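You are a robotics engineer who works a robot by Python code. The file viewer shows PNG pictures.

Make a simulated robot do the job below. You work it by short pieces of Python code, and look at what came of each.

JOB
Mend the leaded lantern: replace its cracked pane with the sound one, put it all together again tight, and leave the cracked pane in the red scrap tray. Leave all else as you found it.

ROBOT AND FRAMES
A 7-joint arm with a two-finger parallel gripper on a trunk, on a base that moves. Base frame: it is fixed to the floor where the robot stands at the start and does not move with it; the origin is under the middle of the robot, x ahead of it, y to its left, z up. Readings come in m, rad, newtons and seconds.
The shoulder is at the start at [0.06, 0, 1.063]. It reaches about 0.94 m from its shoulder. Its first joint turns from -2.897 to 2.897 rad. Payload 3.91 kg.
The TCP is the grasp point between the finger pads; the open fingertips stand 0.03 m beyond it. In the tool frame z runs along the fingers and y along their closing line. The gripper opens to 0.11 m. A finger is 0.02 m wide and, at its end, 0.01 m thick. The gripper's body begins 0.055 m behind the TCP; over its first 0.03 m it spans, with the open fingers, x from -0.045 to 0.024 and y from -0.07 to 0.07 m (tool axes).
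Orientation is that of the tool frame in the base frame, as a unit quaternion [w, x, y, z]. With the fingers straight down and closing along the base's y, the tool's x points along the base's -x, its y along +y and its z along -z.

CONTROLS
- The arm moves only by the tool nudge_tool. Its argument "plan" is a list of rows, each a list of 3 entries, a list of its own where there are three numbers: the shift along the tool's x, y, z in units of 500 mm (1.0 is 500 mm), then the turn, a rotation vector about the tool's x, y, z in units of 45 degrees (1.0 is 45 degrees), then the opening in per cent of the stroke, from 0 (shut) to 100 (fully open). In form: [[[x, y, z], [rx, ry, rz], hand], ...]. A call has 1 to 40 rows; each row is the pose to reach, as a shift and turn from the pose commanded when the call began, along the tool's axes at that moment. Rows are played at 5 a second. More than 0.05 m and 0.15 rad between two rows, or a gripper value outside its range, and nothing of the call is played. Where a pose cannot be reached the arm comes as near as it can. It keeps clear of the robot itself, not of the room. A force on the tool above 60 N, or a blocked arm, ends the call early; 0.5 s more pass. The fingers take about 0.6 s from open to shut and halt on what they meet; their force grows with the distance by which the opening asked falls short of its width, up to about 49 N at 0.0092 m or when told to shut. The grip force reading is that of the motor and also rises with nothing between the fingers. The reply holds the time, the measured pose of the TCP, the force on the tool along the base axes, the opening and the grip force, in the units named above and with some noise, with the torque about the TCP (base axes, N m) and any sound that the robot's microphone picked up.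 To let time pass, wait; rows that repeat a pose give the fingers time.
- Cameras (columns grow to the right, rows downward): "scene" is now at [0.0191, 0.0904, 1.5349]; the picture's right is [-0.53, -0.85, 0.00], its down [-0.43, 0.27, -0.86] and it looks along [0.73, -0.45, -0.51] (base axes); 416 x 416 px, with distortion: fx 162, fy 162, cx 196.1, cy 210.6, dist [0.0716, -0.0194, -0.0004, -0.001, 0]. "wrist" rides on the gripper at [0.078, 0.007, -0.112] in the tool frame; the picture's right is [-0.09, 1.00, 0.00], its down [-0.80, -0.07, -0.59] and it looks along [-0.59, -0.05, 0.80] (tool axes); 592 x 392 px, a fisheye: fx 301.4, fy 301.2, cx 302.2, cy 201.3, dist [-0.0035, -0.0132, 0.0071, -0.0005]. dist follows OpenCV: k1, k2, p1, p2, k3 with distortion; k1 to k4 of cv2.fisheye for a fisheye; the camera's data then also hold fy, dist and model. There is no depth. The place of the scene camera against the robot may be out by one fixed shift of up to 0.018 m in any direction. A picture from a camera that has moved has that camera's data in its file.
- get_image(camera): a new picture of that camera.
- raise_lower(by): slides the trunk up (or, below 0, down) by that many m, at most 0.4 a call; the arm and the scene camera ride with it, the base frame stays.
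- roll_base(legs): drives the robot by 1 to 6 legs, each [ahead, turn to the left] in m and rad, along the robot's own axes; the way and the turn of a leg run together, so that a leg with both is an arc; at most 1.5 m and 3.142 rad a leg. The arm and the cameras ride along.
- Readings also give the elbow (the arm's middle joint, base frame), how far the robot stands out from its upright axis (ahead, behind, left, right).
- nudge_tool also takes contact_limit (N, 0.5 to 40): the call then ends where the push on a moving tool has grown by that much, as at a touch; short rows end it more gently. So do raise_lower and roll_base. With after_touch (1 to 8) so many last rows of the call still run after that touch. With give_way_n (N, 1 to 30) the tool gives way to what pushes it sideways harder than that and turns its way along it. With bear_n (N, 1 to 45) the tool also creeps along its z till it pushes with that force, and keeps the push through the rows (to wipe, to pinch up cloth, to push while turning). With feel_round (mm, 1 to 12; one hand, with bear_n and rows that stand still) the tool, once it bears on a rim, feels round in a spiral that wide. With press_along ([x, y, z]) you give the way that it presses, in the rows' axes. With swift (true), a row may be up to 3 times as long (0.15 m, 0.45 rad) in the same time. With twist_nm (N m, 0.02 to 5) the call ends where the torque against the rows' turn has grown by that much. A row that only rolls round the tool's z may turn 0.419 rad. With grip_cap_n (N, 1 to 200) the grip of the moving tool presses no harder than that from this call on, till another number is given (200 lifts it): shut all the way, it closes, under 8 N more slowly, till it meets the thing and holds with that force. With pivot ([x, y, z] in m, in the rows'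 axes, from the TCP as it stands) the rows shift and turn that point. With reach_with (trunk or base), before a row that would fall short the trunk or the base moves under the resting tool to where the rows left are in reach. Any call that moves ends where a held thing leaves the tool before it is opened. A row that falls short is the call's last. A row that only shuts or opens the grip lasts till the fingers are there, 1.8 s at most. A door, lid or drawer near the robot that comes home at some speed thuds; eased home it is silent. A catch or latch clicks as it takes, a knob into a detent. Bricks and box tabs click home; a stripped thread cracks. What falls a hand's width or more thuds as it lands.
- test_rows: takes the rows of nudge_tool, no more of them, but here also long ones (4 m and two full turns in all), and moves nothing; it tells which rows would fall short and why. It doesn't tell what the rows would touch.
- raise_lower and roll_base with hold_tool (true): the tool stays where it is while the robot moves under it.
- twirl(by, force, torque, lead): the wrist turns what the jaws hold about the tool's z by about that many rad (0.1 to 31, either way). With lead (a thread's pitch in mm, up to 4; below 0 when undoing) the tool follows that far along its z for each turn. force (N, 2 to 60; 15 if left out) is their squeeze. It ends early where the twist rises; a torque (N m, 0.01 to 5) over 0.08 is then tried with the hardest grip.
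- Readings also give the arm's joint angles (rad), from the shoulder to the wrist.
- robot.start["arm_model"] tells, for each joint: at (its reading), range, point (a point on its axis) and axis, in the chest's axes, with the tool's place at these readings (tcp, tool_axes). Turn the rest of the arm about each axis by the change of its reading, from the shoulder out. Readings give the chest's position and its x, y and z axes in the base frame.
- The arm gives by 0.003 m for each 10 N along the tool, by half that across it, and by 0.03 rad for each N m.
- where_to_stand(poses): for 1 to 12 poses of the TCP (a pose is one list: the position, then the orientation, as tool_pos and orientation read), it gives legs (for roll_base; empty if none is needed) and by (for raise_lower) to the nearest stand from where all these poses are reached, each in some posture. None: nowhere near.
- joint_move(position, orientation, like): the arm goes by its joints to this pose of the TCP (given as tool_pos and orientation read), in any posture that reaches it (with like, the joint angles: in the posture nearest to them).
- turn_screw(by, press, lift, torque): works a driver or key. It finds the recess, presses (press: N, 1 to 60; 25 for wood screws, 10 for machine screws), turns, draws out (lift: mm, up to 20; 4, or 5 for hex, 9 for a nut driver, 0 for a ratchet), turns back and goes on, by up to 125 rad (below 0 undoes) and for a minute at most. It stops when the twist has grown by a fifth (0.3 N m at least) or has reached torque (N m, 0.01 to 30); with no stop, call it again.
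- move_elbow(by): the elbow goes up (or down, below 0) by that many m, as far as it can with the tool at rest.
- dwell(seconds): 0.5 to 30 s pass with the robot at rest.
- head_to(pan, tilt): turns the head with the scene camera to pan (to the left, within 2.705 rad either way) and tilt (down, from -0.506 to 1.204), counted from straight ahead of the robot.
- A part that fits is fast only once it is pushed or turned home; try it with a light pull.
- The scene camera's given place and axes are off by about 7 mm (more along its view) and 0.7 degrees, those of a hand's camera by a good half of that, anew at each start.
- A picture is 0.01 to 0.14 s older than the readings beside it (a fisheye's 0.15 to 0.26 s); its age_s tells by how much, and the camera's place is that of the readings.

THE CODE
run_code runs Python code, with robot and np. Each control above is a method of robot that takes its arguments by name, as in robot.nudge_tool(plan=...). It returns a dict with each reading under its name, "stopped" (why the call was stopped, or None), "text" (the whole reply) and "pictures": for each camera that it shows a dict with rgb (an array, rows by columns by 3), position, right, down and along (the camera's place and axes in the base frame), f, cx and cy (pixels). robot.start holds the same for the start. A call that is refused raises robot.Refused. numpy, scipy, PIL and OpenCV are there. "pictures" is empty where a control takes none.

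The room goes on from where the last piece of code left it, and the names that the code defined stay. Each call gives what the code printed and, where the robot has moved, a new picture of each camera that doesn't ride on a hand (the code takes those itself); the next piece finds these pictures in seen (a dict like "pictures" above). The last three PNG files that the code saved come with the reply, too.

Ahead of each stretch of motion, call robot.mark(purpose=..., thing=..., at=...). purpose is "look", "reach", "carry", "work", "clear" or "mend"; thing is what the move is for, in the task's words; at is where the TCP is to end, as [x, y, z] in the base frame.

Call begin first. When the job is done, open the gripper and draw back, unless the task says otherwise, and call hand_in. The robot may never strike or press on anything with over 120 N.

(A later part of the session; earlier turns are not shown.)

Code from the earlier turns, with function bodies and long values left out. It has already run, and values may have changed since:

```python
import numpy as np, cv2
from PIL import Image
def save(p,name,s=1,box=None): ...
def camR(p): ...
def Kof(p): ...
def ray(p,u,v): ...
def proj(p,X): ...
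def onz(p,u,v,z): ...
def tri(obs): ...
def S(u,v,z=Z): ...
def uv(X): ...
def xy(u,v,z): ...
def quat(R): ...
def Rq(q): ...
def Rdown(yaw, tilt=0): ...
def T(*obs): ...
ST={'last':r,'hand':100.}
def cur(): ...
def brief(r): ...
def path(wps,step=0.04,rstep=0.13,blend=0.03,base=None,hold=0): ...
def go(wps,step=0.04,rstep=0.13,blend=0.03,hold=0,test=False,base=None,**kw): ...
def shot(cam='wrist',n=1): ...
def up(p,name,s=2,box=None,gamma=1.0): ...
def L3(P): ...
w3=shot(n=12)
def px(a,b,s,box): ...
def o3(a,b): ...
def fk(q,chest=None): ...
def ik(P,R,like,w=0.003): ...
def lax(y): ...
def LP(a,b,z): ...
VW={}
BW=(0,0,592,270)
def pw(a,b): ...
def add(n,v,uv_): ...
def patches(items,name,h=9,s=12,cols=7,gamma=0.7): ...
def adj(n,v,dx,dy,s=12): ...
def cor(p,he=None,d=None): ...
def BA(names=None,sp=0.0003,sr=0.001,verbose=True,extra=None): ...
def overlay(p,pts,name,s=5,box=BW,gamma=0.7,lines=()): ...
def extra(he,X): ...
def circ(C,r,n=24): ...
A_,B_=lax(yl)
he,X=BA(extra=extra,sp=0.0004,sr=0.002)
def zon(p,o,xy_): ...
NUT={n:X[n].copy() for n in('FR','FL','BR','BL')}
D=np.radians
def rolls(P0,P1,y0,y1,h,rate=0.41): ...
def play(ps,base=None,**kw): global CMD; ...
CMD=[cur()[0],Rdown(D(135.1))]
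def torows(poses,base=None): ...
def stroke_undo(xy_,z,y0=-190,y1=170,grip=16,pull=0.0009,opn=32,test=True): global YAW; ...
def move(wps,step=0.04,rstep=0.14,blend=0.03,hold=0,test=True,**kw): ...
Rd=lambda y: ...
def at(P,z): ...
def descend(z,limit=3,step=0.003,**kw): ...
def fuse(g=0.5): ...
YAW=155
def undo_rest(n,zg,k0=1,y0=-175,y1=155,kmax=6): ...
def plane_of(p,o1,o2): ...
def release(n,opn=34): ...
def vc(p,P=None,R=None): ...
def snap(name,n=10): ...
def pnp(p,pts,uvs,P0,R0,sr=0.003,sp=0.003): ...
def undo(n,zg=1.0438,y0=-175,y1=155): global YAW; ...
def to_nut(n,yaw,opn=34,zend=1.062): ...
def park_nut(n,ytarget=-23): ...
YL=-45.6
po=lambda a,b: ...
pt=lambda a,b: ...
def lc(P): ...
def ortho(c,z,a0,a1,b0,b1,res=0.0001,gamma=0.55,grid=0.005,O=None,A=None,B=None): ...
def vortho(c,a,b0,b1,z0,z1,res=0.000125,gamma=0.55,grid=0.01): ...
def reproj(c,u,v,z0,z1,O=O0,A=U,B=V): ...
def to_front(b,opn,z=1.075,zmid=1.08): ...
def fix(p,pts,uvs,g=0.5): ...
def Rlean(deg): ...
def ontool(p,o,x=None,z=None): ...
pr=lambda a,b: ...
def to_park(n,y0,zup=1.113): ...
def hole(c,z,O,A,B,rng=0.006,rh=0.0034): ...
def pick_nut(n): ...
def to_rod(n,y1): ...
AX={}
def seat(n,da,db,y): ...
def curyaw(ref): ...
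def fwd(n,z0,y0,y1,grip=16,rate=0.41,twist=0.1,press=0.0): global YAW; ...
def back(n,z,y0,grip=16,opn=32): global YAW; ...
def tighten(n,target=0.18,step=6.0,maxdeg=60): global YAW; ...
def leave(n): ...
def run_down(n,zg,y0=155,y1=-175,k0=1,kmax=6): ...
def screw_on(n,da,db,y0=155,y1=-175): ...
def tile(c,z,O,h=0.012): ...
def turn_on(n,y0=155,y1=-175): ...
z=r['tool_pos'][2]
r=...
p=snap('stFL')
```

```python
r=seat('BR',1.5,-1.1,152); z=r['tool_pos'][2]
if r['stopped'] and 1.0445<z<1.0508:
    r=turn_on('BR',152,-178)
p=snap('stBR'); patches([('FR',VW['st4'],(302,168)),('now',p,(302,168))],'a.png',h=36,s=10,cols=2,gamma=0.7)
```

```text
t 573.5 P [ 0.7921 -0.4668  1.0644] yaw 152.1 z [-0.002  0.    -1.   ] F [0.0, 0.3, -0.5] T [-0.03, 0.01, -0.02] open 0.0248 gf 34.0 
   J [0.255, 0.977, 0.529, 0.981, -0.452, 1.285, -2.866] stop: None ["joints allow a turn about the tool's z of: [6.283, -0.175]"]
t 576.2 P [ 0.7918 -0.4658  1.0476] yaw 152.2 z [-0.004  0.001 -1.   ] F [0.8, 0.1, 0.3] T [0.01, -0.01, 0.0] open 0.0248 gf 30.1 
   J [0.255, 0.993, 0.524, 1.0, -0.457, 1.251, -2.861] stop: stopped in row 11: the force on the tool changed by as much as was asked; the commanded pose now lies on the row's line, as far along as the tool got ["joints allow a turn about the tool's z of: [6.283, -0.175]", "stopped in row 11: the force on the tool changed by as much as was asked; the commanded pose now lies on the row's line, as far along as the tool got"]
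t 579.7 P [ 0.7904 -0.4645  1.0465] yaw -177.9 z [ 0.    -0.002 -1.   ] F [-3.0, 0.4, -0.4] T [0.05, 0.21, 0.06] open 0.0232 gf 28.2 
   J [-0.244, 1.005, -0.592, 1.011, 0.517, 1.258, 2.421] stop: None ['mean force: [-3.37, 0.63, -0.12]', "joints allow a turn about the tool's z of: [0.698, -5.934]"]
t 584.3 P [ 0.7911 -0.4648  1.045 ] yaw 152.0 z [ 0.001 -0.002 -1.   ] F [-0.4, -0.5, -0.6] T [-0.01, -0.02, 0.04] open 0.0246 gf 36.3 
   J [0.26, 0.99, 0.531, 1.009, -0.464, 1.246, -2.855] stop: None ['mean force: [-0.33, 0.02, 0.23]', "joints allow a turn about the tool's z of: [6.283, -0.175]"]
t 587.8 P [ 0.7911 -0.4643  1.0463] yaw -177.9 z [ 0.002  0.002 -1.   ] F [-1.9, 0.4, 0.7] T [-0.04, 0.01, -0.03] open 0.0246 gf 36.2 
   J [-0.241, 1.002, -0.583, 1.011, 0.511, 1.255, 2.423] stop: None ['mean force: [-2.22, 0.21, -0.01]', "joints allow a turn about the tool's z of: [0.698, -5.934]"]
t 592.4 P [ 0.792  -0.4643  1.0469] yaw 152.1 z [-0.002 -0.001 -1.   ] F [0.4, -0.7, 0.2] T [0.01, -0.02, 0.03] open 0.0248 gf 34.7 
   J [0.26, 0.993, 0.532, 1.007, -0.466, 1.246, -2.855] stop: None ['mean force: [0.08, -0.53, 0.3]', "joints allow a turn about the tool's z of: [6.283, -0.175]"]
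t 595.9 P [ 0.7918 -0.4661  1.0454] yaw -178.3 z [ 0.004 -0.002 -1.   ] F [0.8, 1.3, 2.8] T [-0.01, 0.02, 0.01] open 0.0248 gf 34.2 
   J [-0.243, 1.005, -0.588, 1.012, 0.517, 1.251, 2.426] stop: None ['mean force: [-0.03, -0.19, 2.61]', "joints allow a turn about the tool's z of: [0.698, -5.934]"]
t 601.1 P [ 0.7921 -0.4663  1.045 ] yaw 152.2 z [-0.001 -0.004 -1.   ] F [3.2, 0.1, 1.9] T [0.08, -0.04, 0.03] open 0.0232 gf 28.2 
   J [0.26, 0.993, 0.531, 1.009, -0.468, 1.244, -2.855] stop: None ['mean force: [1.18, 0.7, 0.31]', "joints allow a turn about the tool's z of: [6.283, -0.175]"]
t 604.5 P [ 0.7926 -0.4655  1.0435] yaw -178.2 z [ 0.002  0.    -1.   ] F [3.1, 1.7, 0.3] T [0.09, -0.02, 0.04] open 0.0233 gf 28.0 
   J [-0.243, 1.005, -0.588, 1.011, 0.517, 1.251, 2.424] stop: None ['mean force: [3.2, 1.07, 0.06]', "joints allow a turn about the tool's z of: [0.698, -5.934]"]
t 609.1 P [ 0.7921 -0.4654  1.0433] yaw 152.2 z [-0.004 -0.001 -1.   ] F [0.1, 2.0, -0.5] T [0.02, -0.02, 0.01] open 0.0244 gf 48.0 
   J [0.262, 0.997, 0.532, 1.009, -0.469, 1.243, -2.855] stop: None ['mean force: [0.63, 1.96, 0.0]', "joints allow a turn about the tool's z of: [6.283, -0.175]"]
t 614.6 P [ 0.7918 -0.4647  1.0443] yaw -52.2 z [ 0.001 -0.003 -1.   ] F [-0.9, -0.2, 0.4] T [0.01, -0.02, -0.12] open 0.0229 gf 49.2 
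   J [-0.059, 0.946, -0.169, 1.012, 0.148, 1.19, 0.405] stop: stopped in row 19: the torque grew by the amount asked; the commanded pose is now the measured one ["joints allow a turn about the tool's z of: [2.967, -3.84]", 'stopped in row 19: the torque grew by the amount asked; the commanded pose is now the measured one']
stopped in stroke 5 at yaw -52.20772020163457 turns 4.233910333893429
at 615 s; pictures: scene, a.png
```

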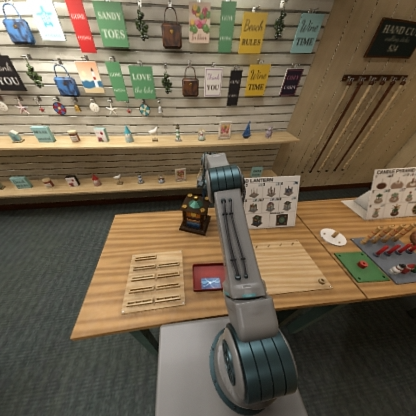

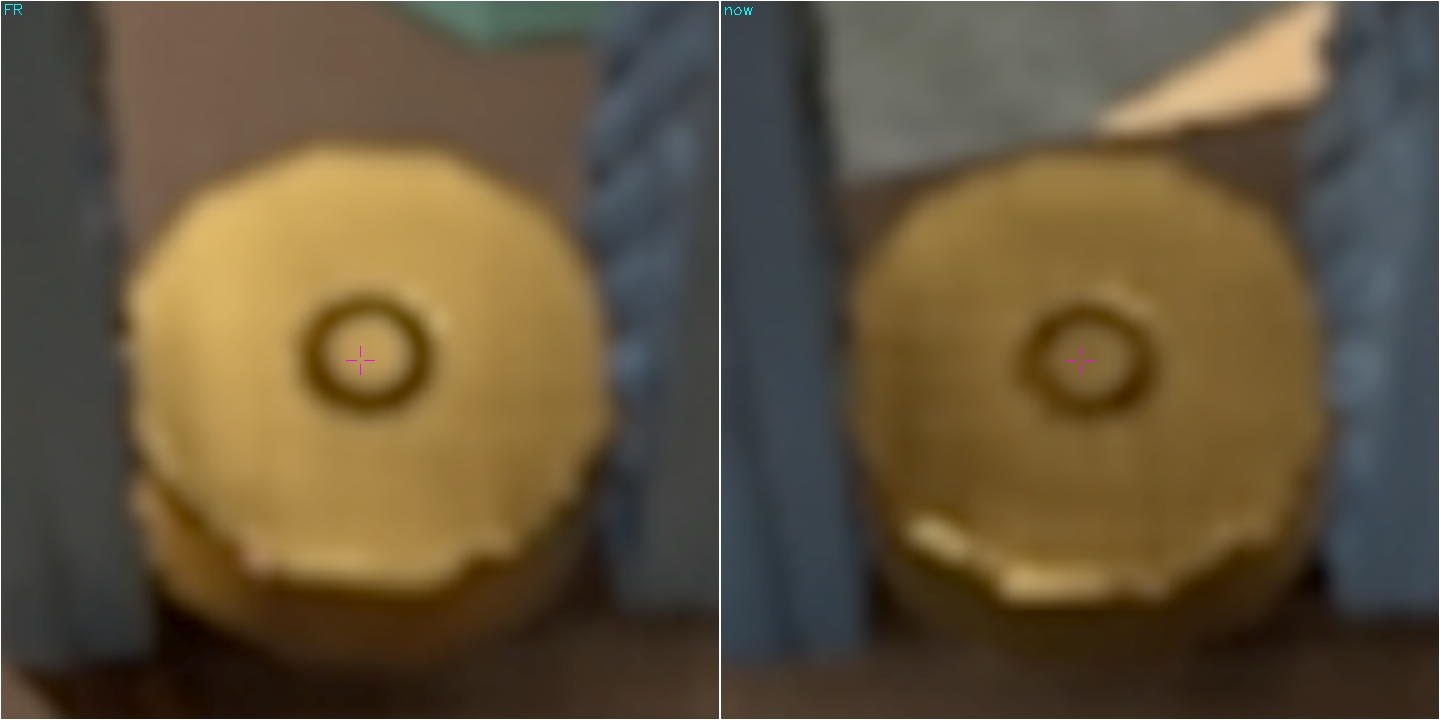

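```python
CMD[0],CMD[1]=cur()
tighten('BR',target=0.17,step=3,maxdeg=24)
Pe=LP(-0.17,0,1.13)
robot.mark(purpose='clear',thing='leaded lantern',at=L3(Pe))
CMD[0]=at(AX['BR'],CMD[0][2]); play([(CMD[0],CMD[1],33)])
move([(at(CMD[0],1.125),None,36),(LP(-0.07,-0.03,1.135),Rdown(D(-50),D(8)),80),(Pe,Rdown(D(YL),D(18)),100)],blend=0.015,hold=1)
p=snap('end',16); up(p,'a.png',2.6,BW,0.7); up(p,'b.png',6,(215,40,395,240),0.6)
s9=shot('scene',8); save(s9,'c.png',5,(100,160,350,330))
```

```text
[(3, -1.9, 0.19), (6, -5.3, 0.21)]
t 615.7 P [ 0.7918 -0.4647  1.0443] yaw -57.5 z [ 0.  0. -1.] F [-1.4, -2.2, 0.4] T [0.07, 0.0, 0.21] open 0.0229 gf 49.0 
   J [-0.068, 0.948, -0.187, 1.012, 0.162, 1.192, 0.487] stop: None ["joints allow a turn about the tool's z of: [2.793, -3.84]"]
t 616.2 P [ 0.7923 -0.4638  1.0434] yaw -57.9 z [ 0.002 -0.001 -1.   ] F [-0.6, 0.5, 0.4] T [-0.02, -0.03, 0.02] open 0.037 gf 0.0 
   J [-0.07, 0.948, -0.188, 1.012, 0.164, 1.192, 0.496] stop: None ['mean force: [-0.53, -0.53, 0.18]', "joints allow a turn about the tool's z of: [2.793, -3.84]"]
t 619.3 P [ 0.6718 -0.2721  1.1288] yaw -45.2 z [ 0.219 -0.218 -0.951] F [0.4, 0.2, 0.4] T [0.02, 0.01, -0.01] open 0.1081 gf 0.0 
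   J [-0.534, 0.293, -0.26, 1.936, -0.185, 0.681, 0.805] stop: None ["joints allow a turn about the tool's z of: [3.316, -4.538]"]
at 619 s; pictures: scene, a.png, b.png, c.png
```

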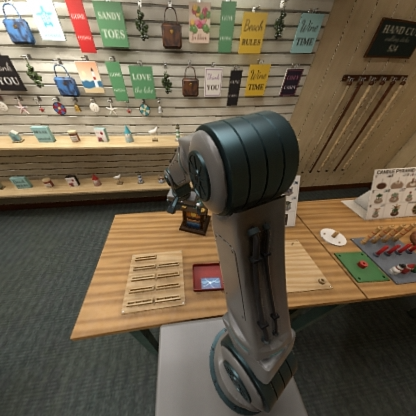

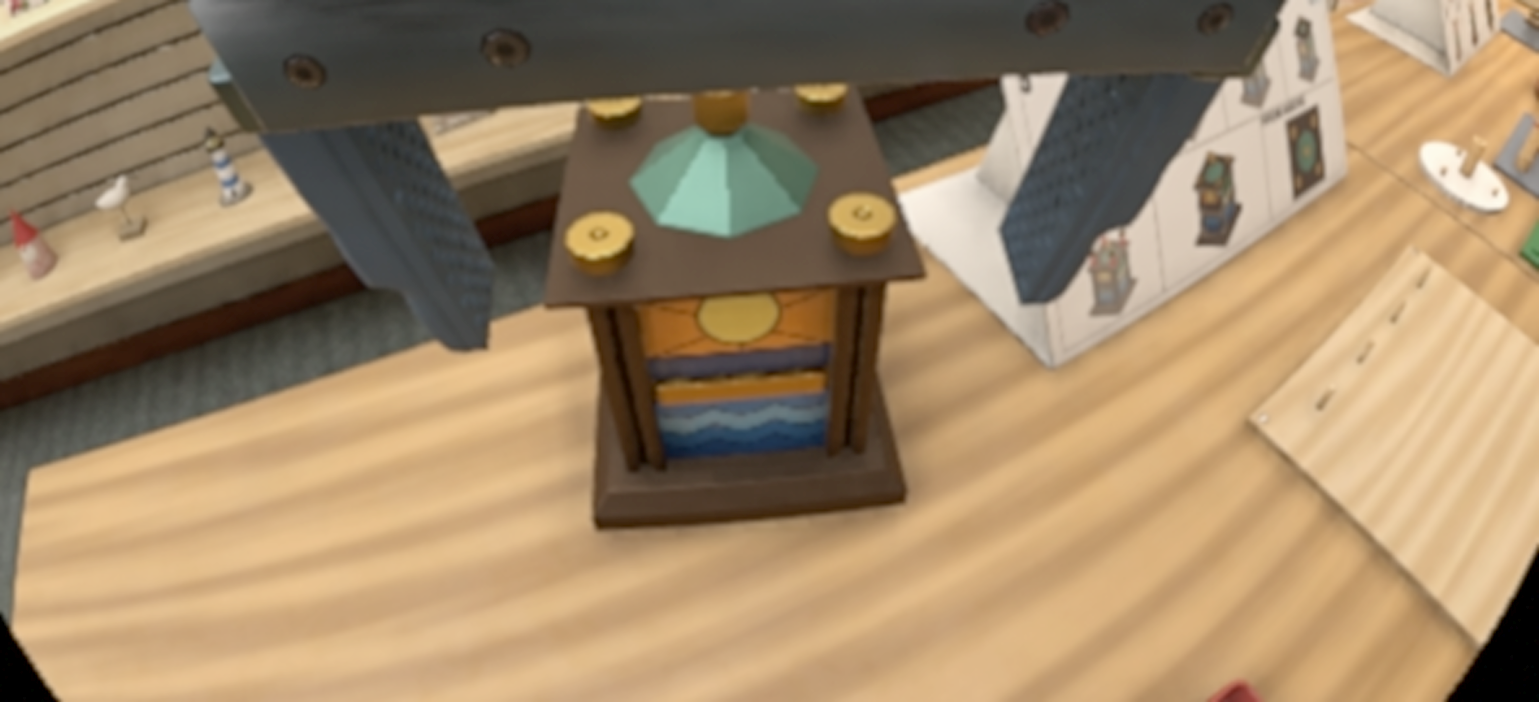

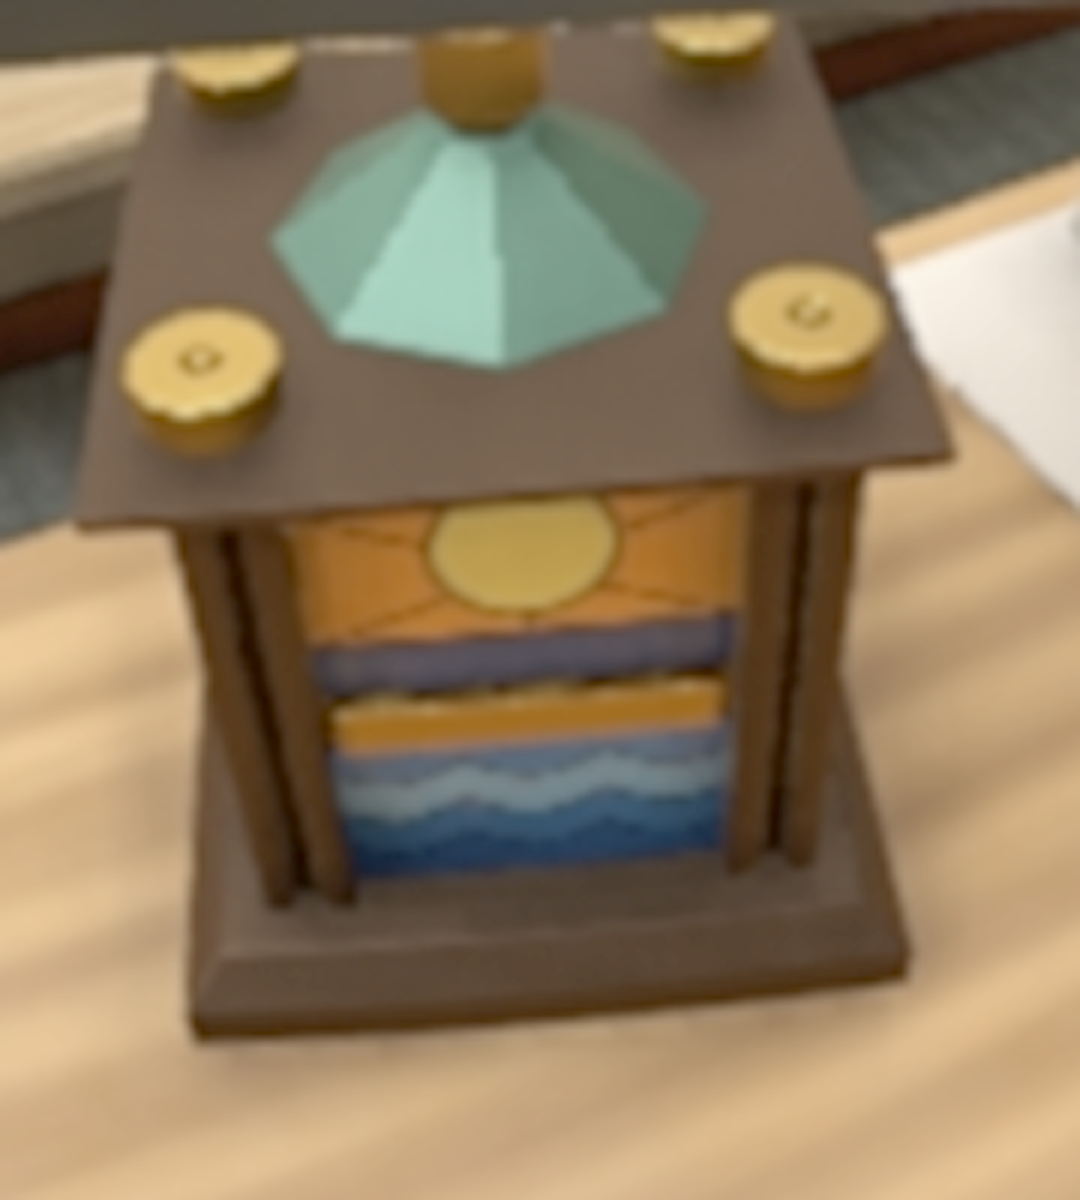

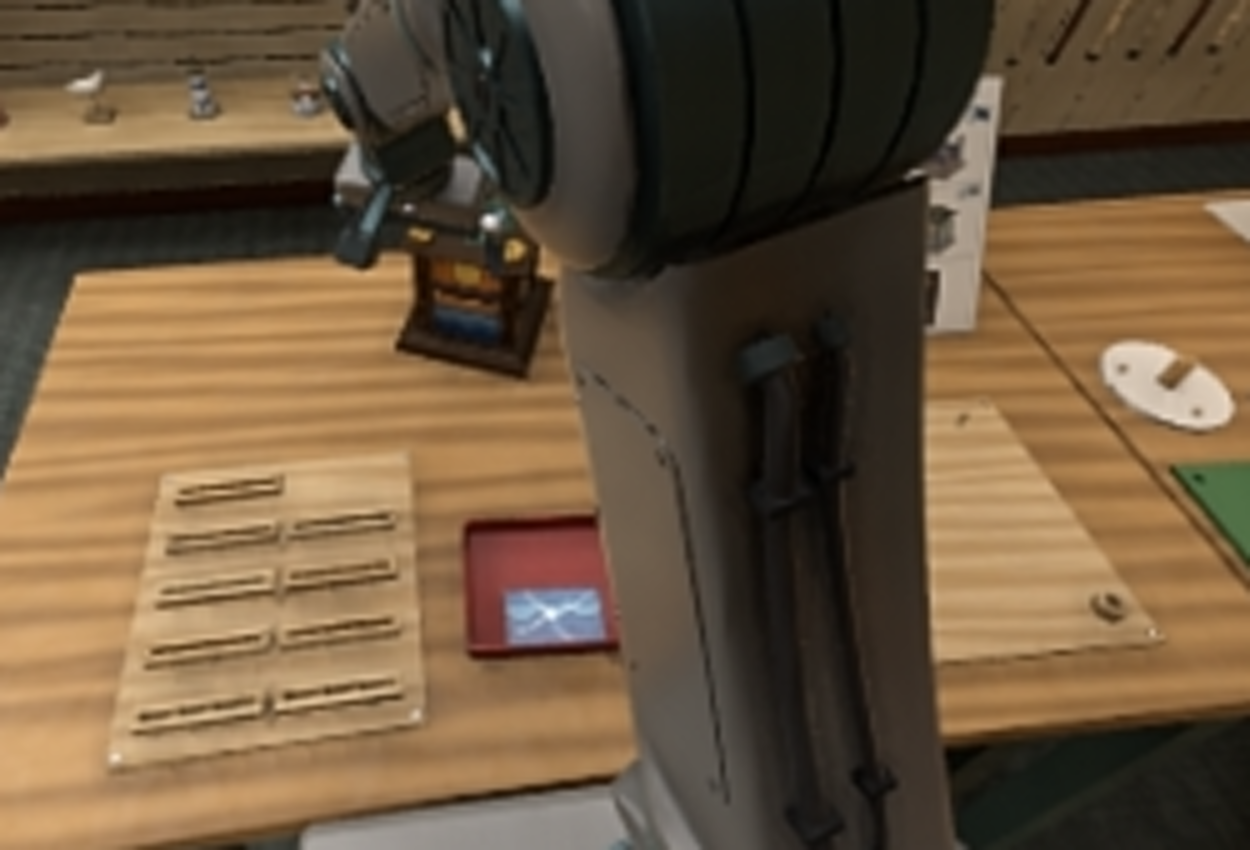

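```python
Pf,Rf=pnp(p,[NUT['FR'],NUT['FL'],X['rFR'],X['rFL']],[px(809,313,6,(215,40,395,240)),px(200,359,6,(215,40,395,240)),px(951,452,6,(215,40,395,240)),px(78,521,6,(215,40,395,240))],CMD[0],CMD[1])
Image.fromarray(np.hstack([vortho(c,-0.052,-0.07,0.07,0.865,1.015,0.0002) for c in(cor(w3),vc(p,Pf,Rf))])).save('a.png')
```

```text
pnp d mm [-1.6  1.2 -0.9] mrad [ 0.3  0.2 -0.1] res [ 0.6  0.2 -0.3  0.4 -0.4 -0.3  0.1 -0.3]
at 619 s; pictures: a.png
```

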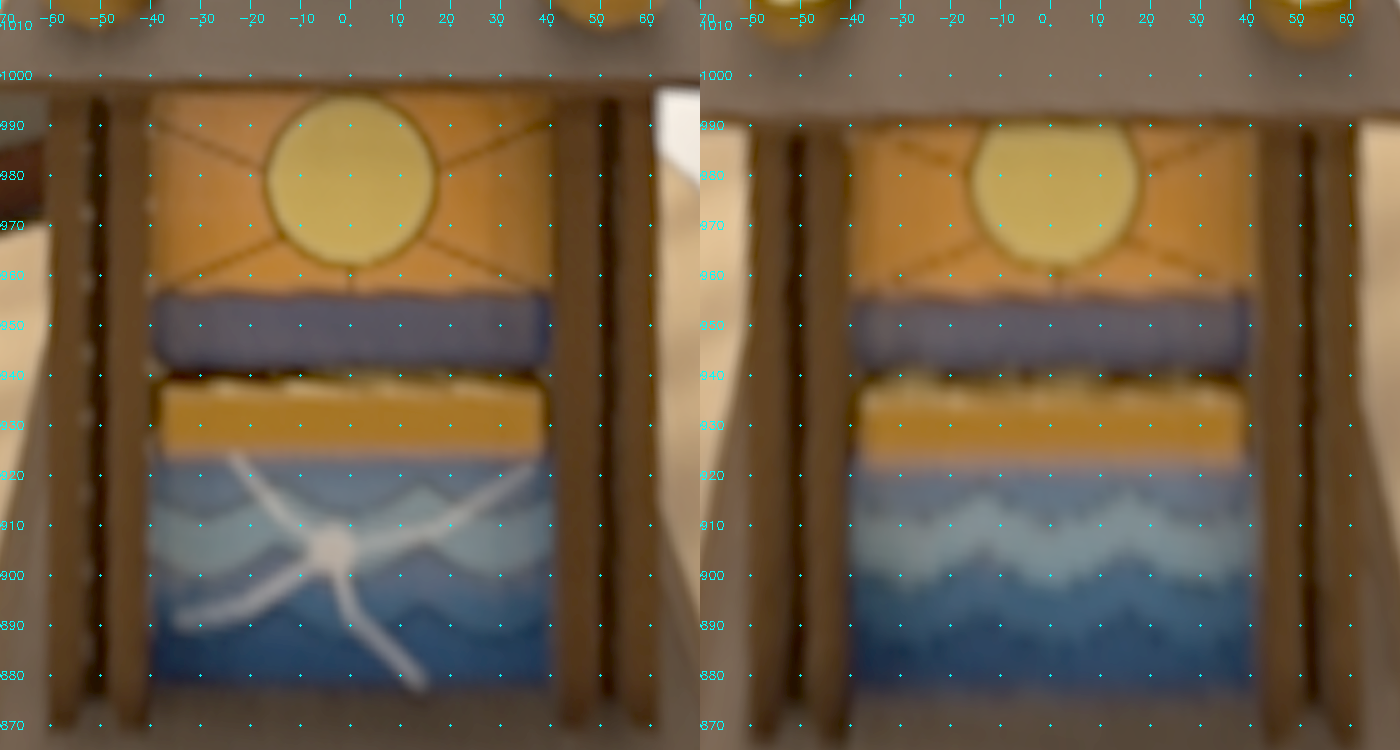

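Request:
hand_in()

```text
Handed in.
```

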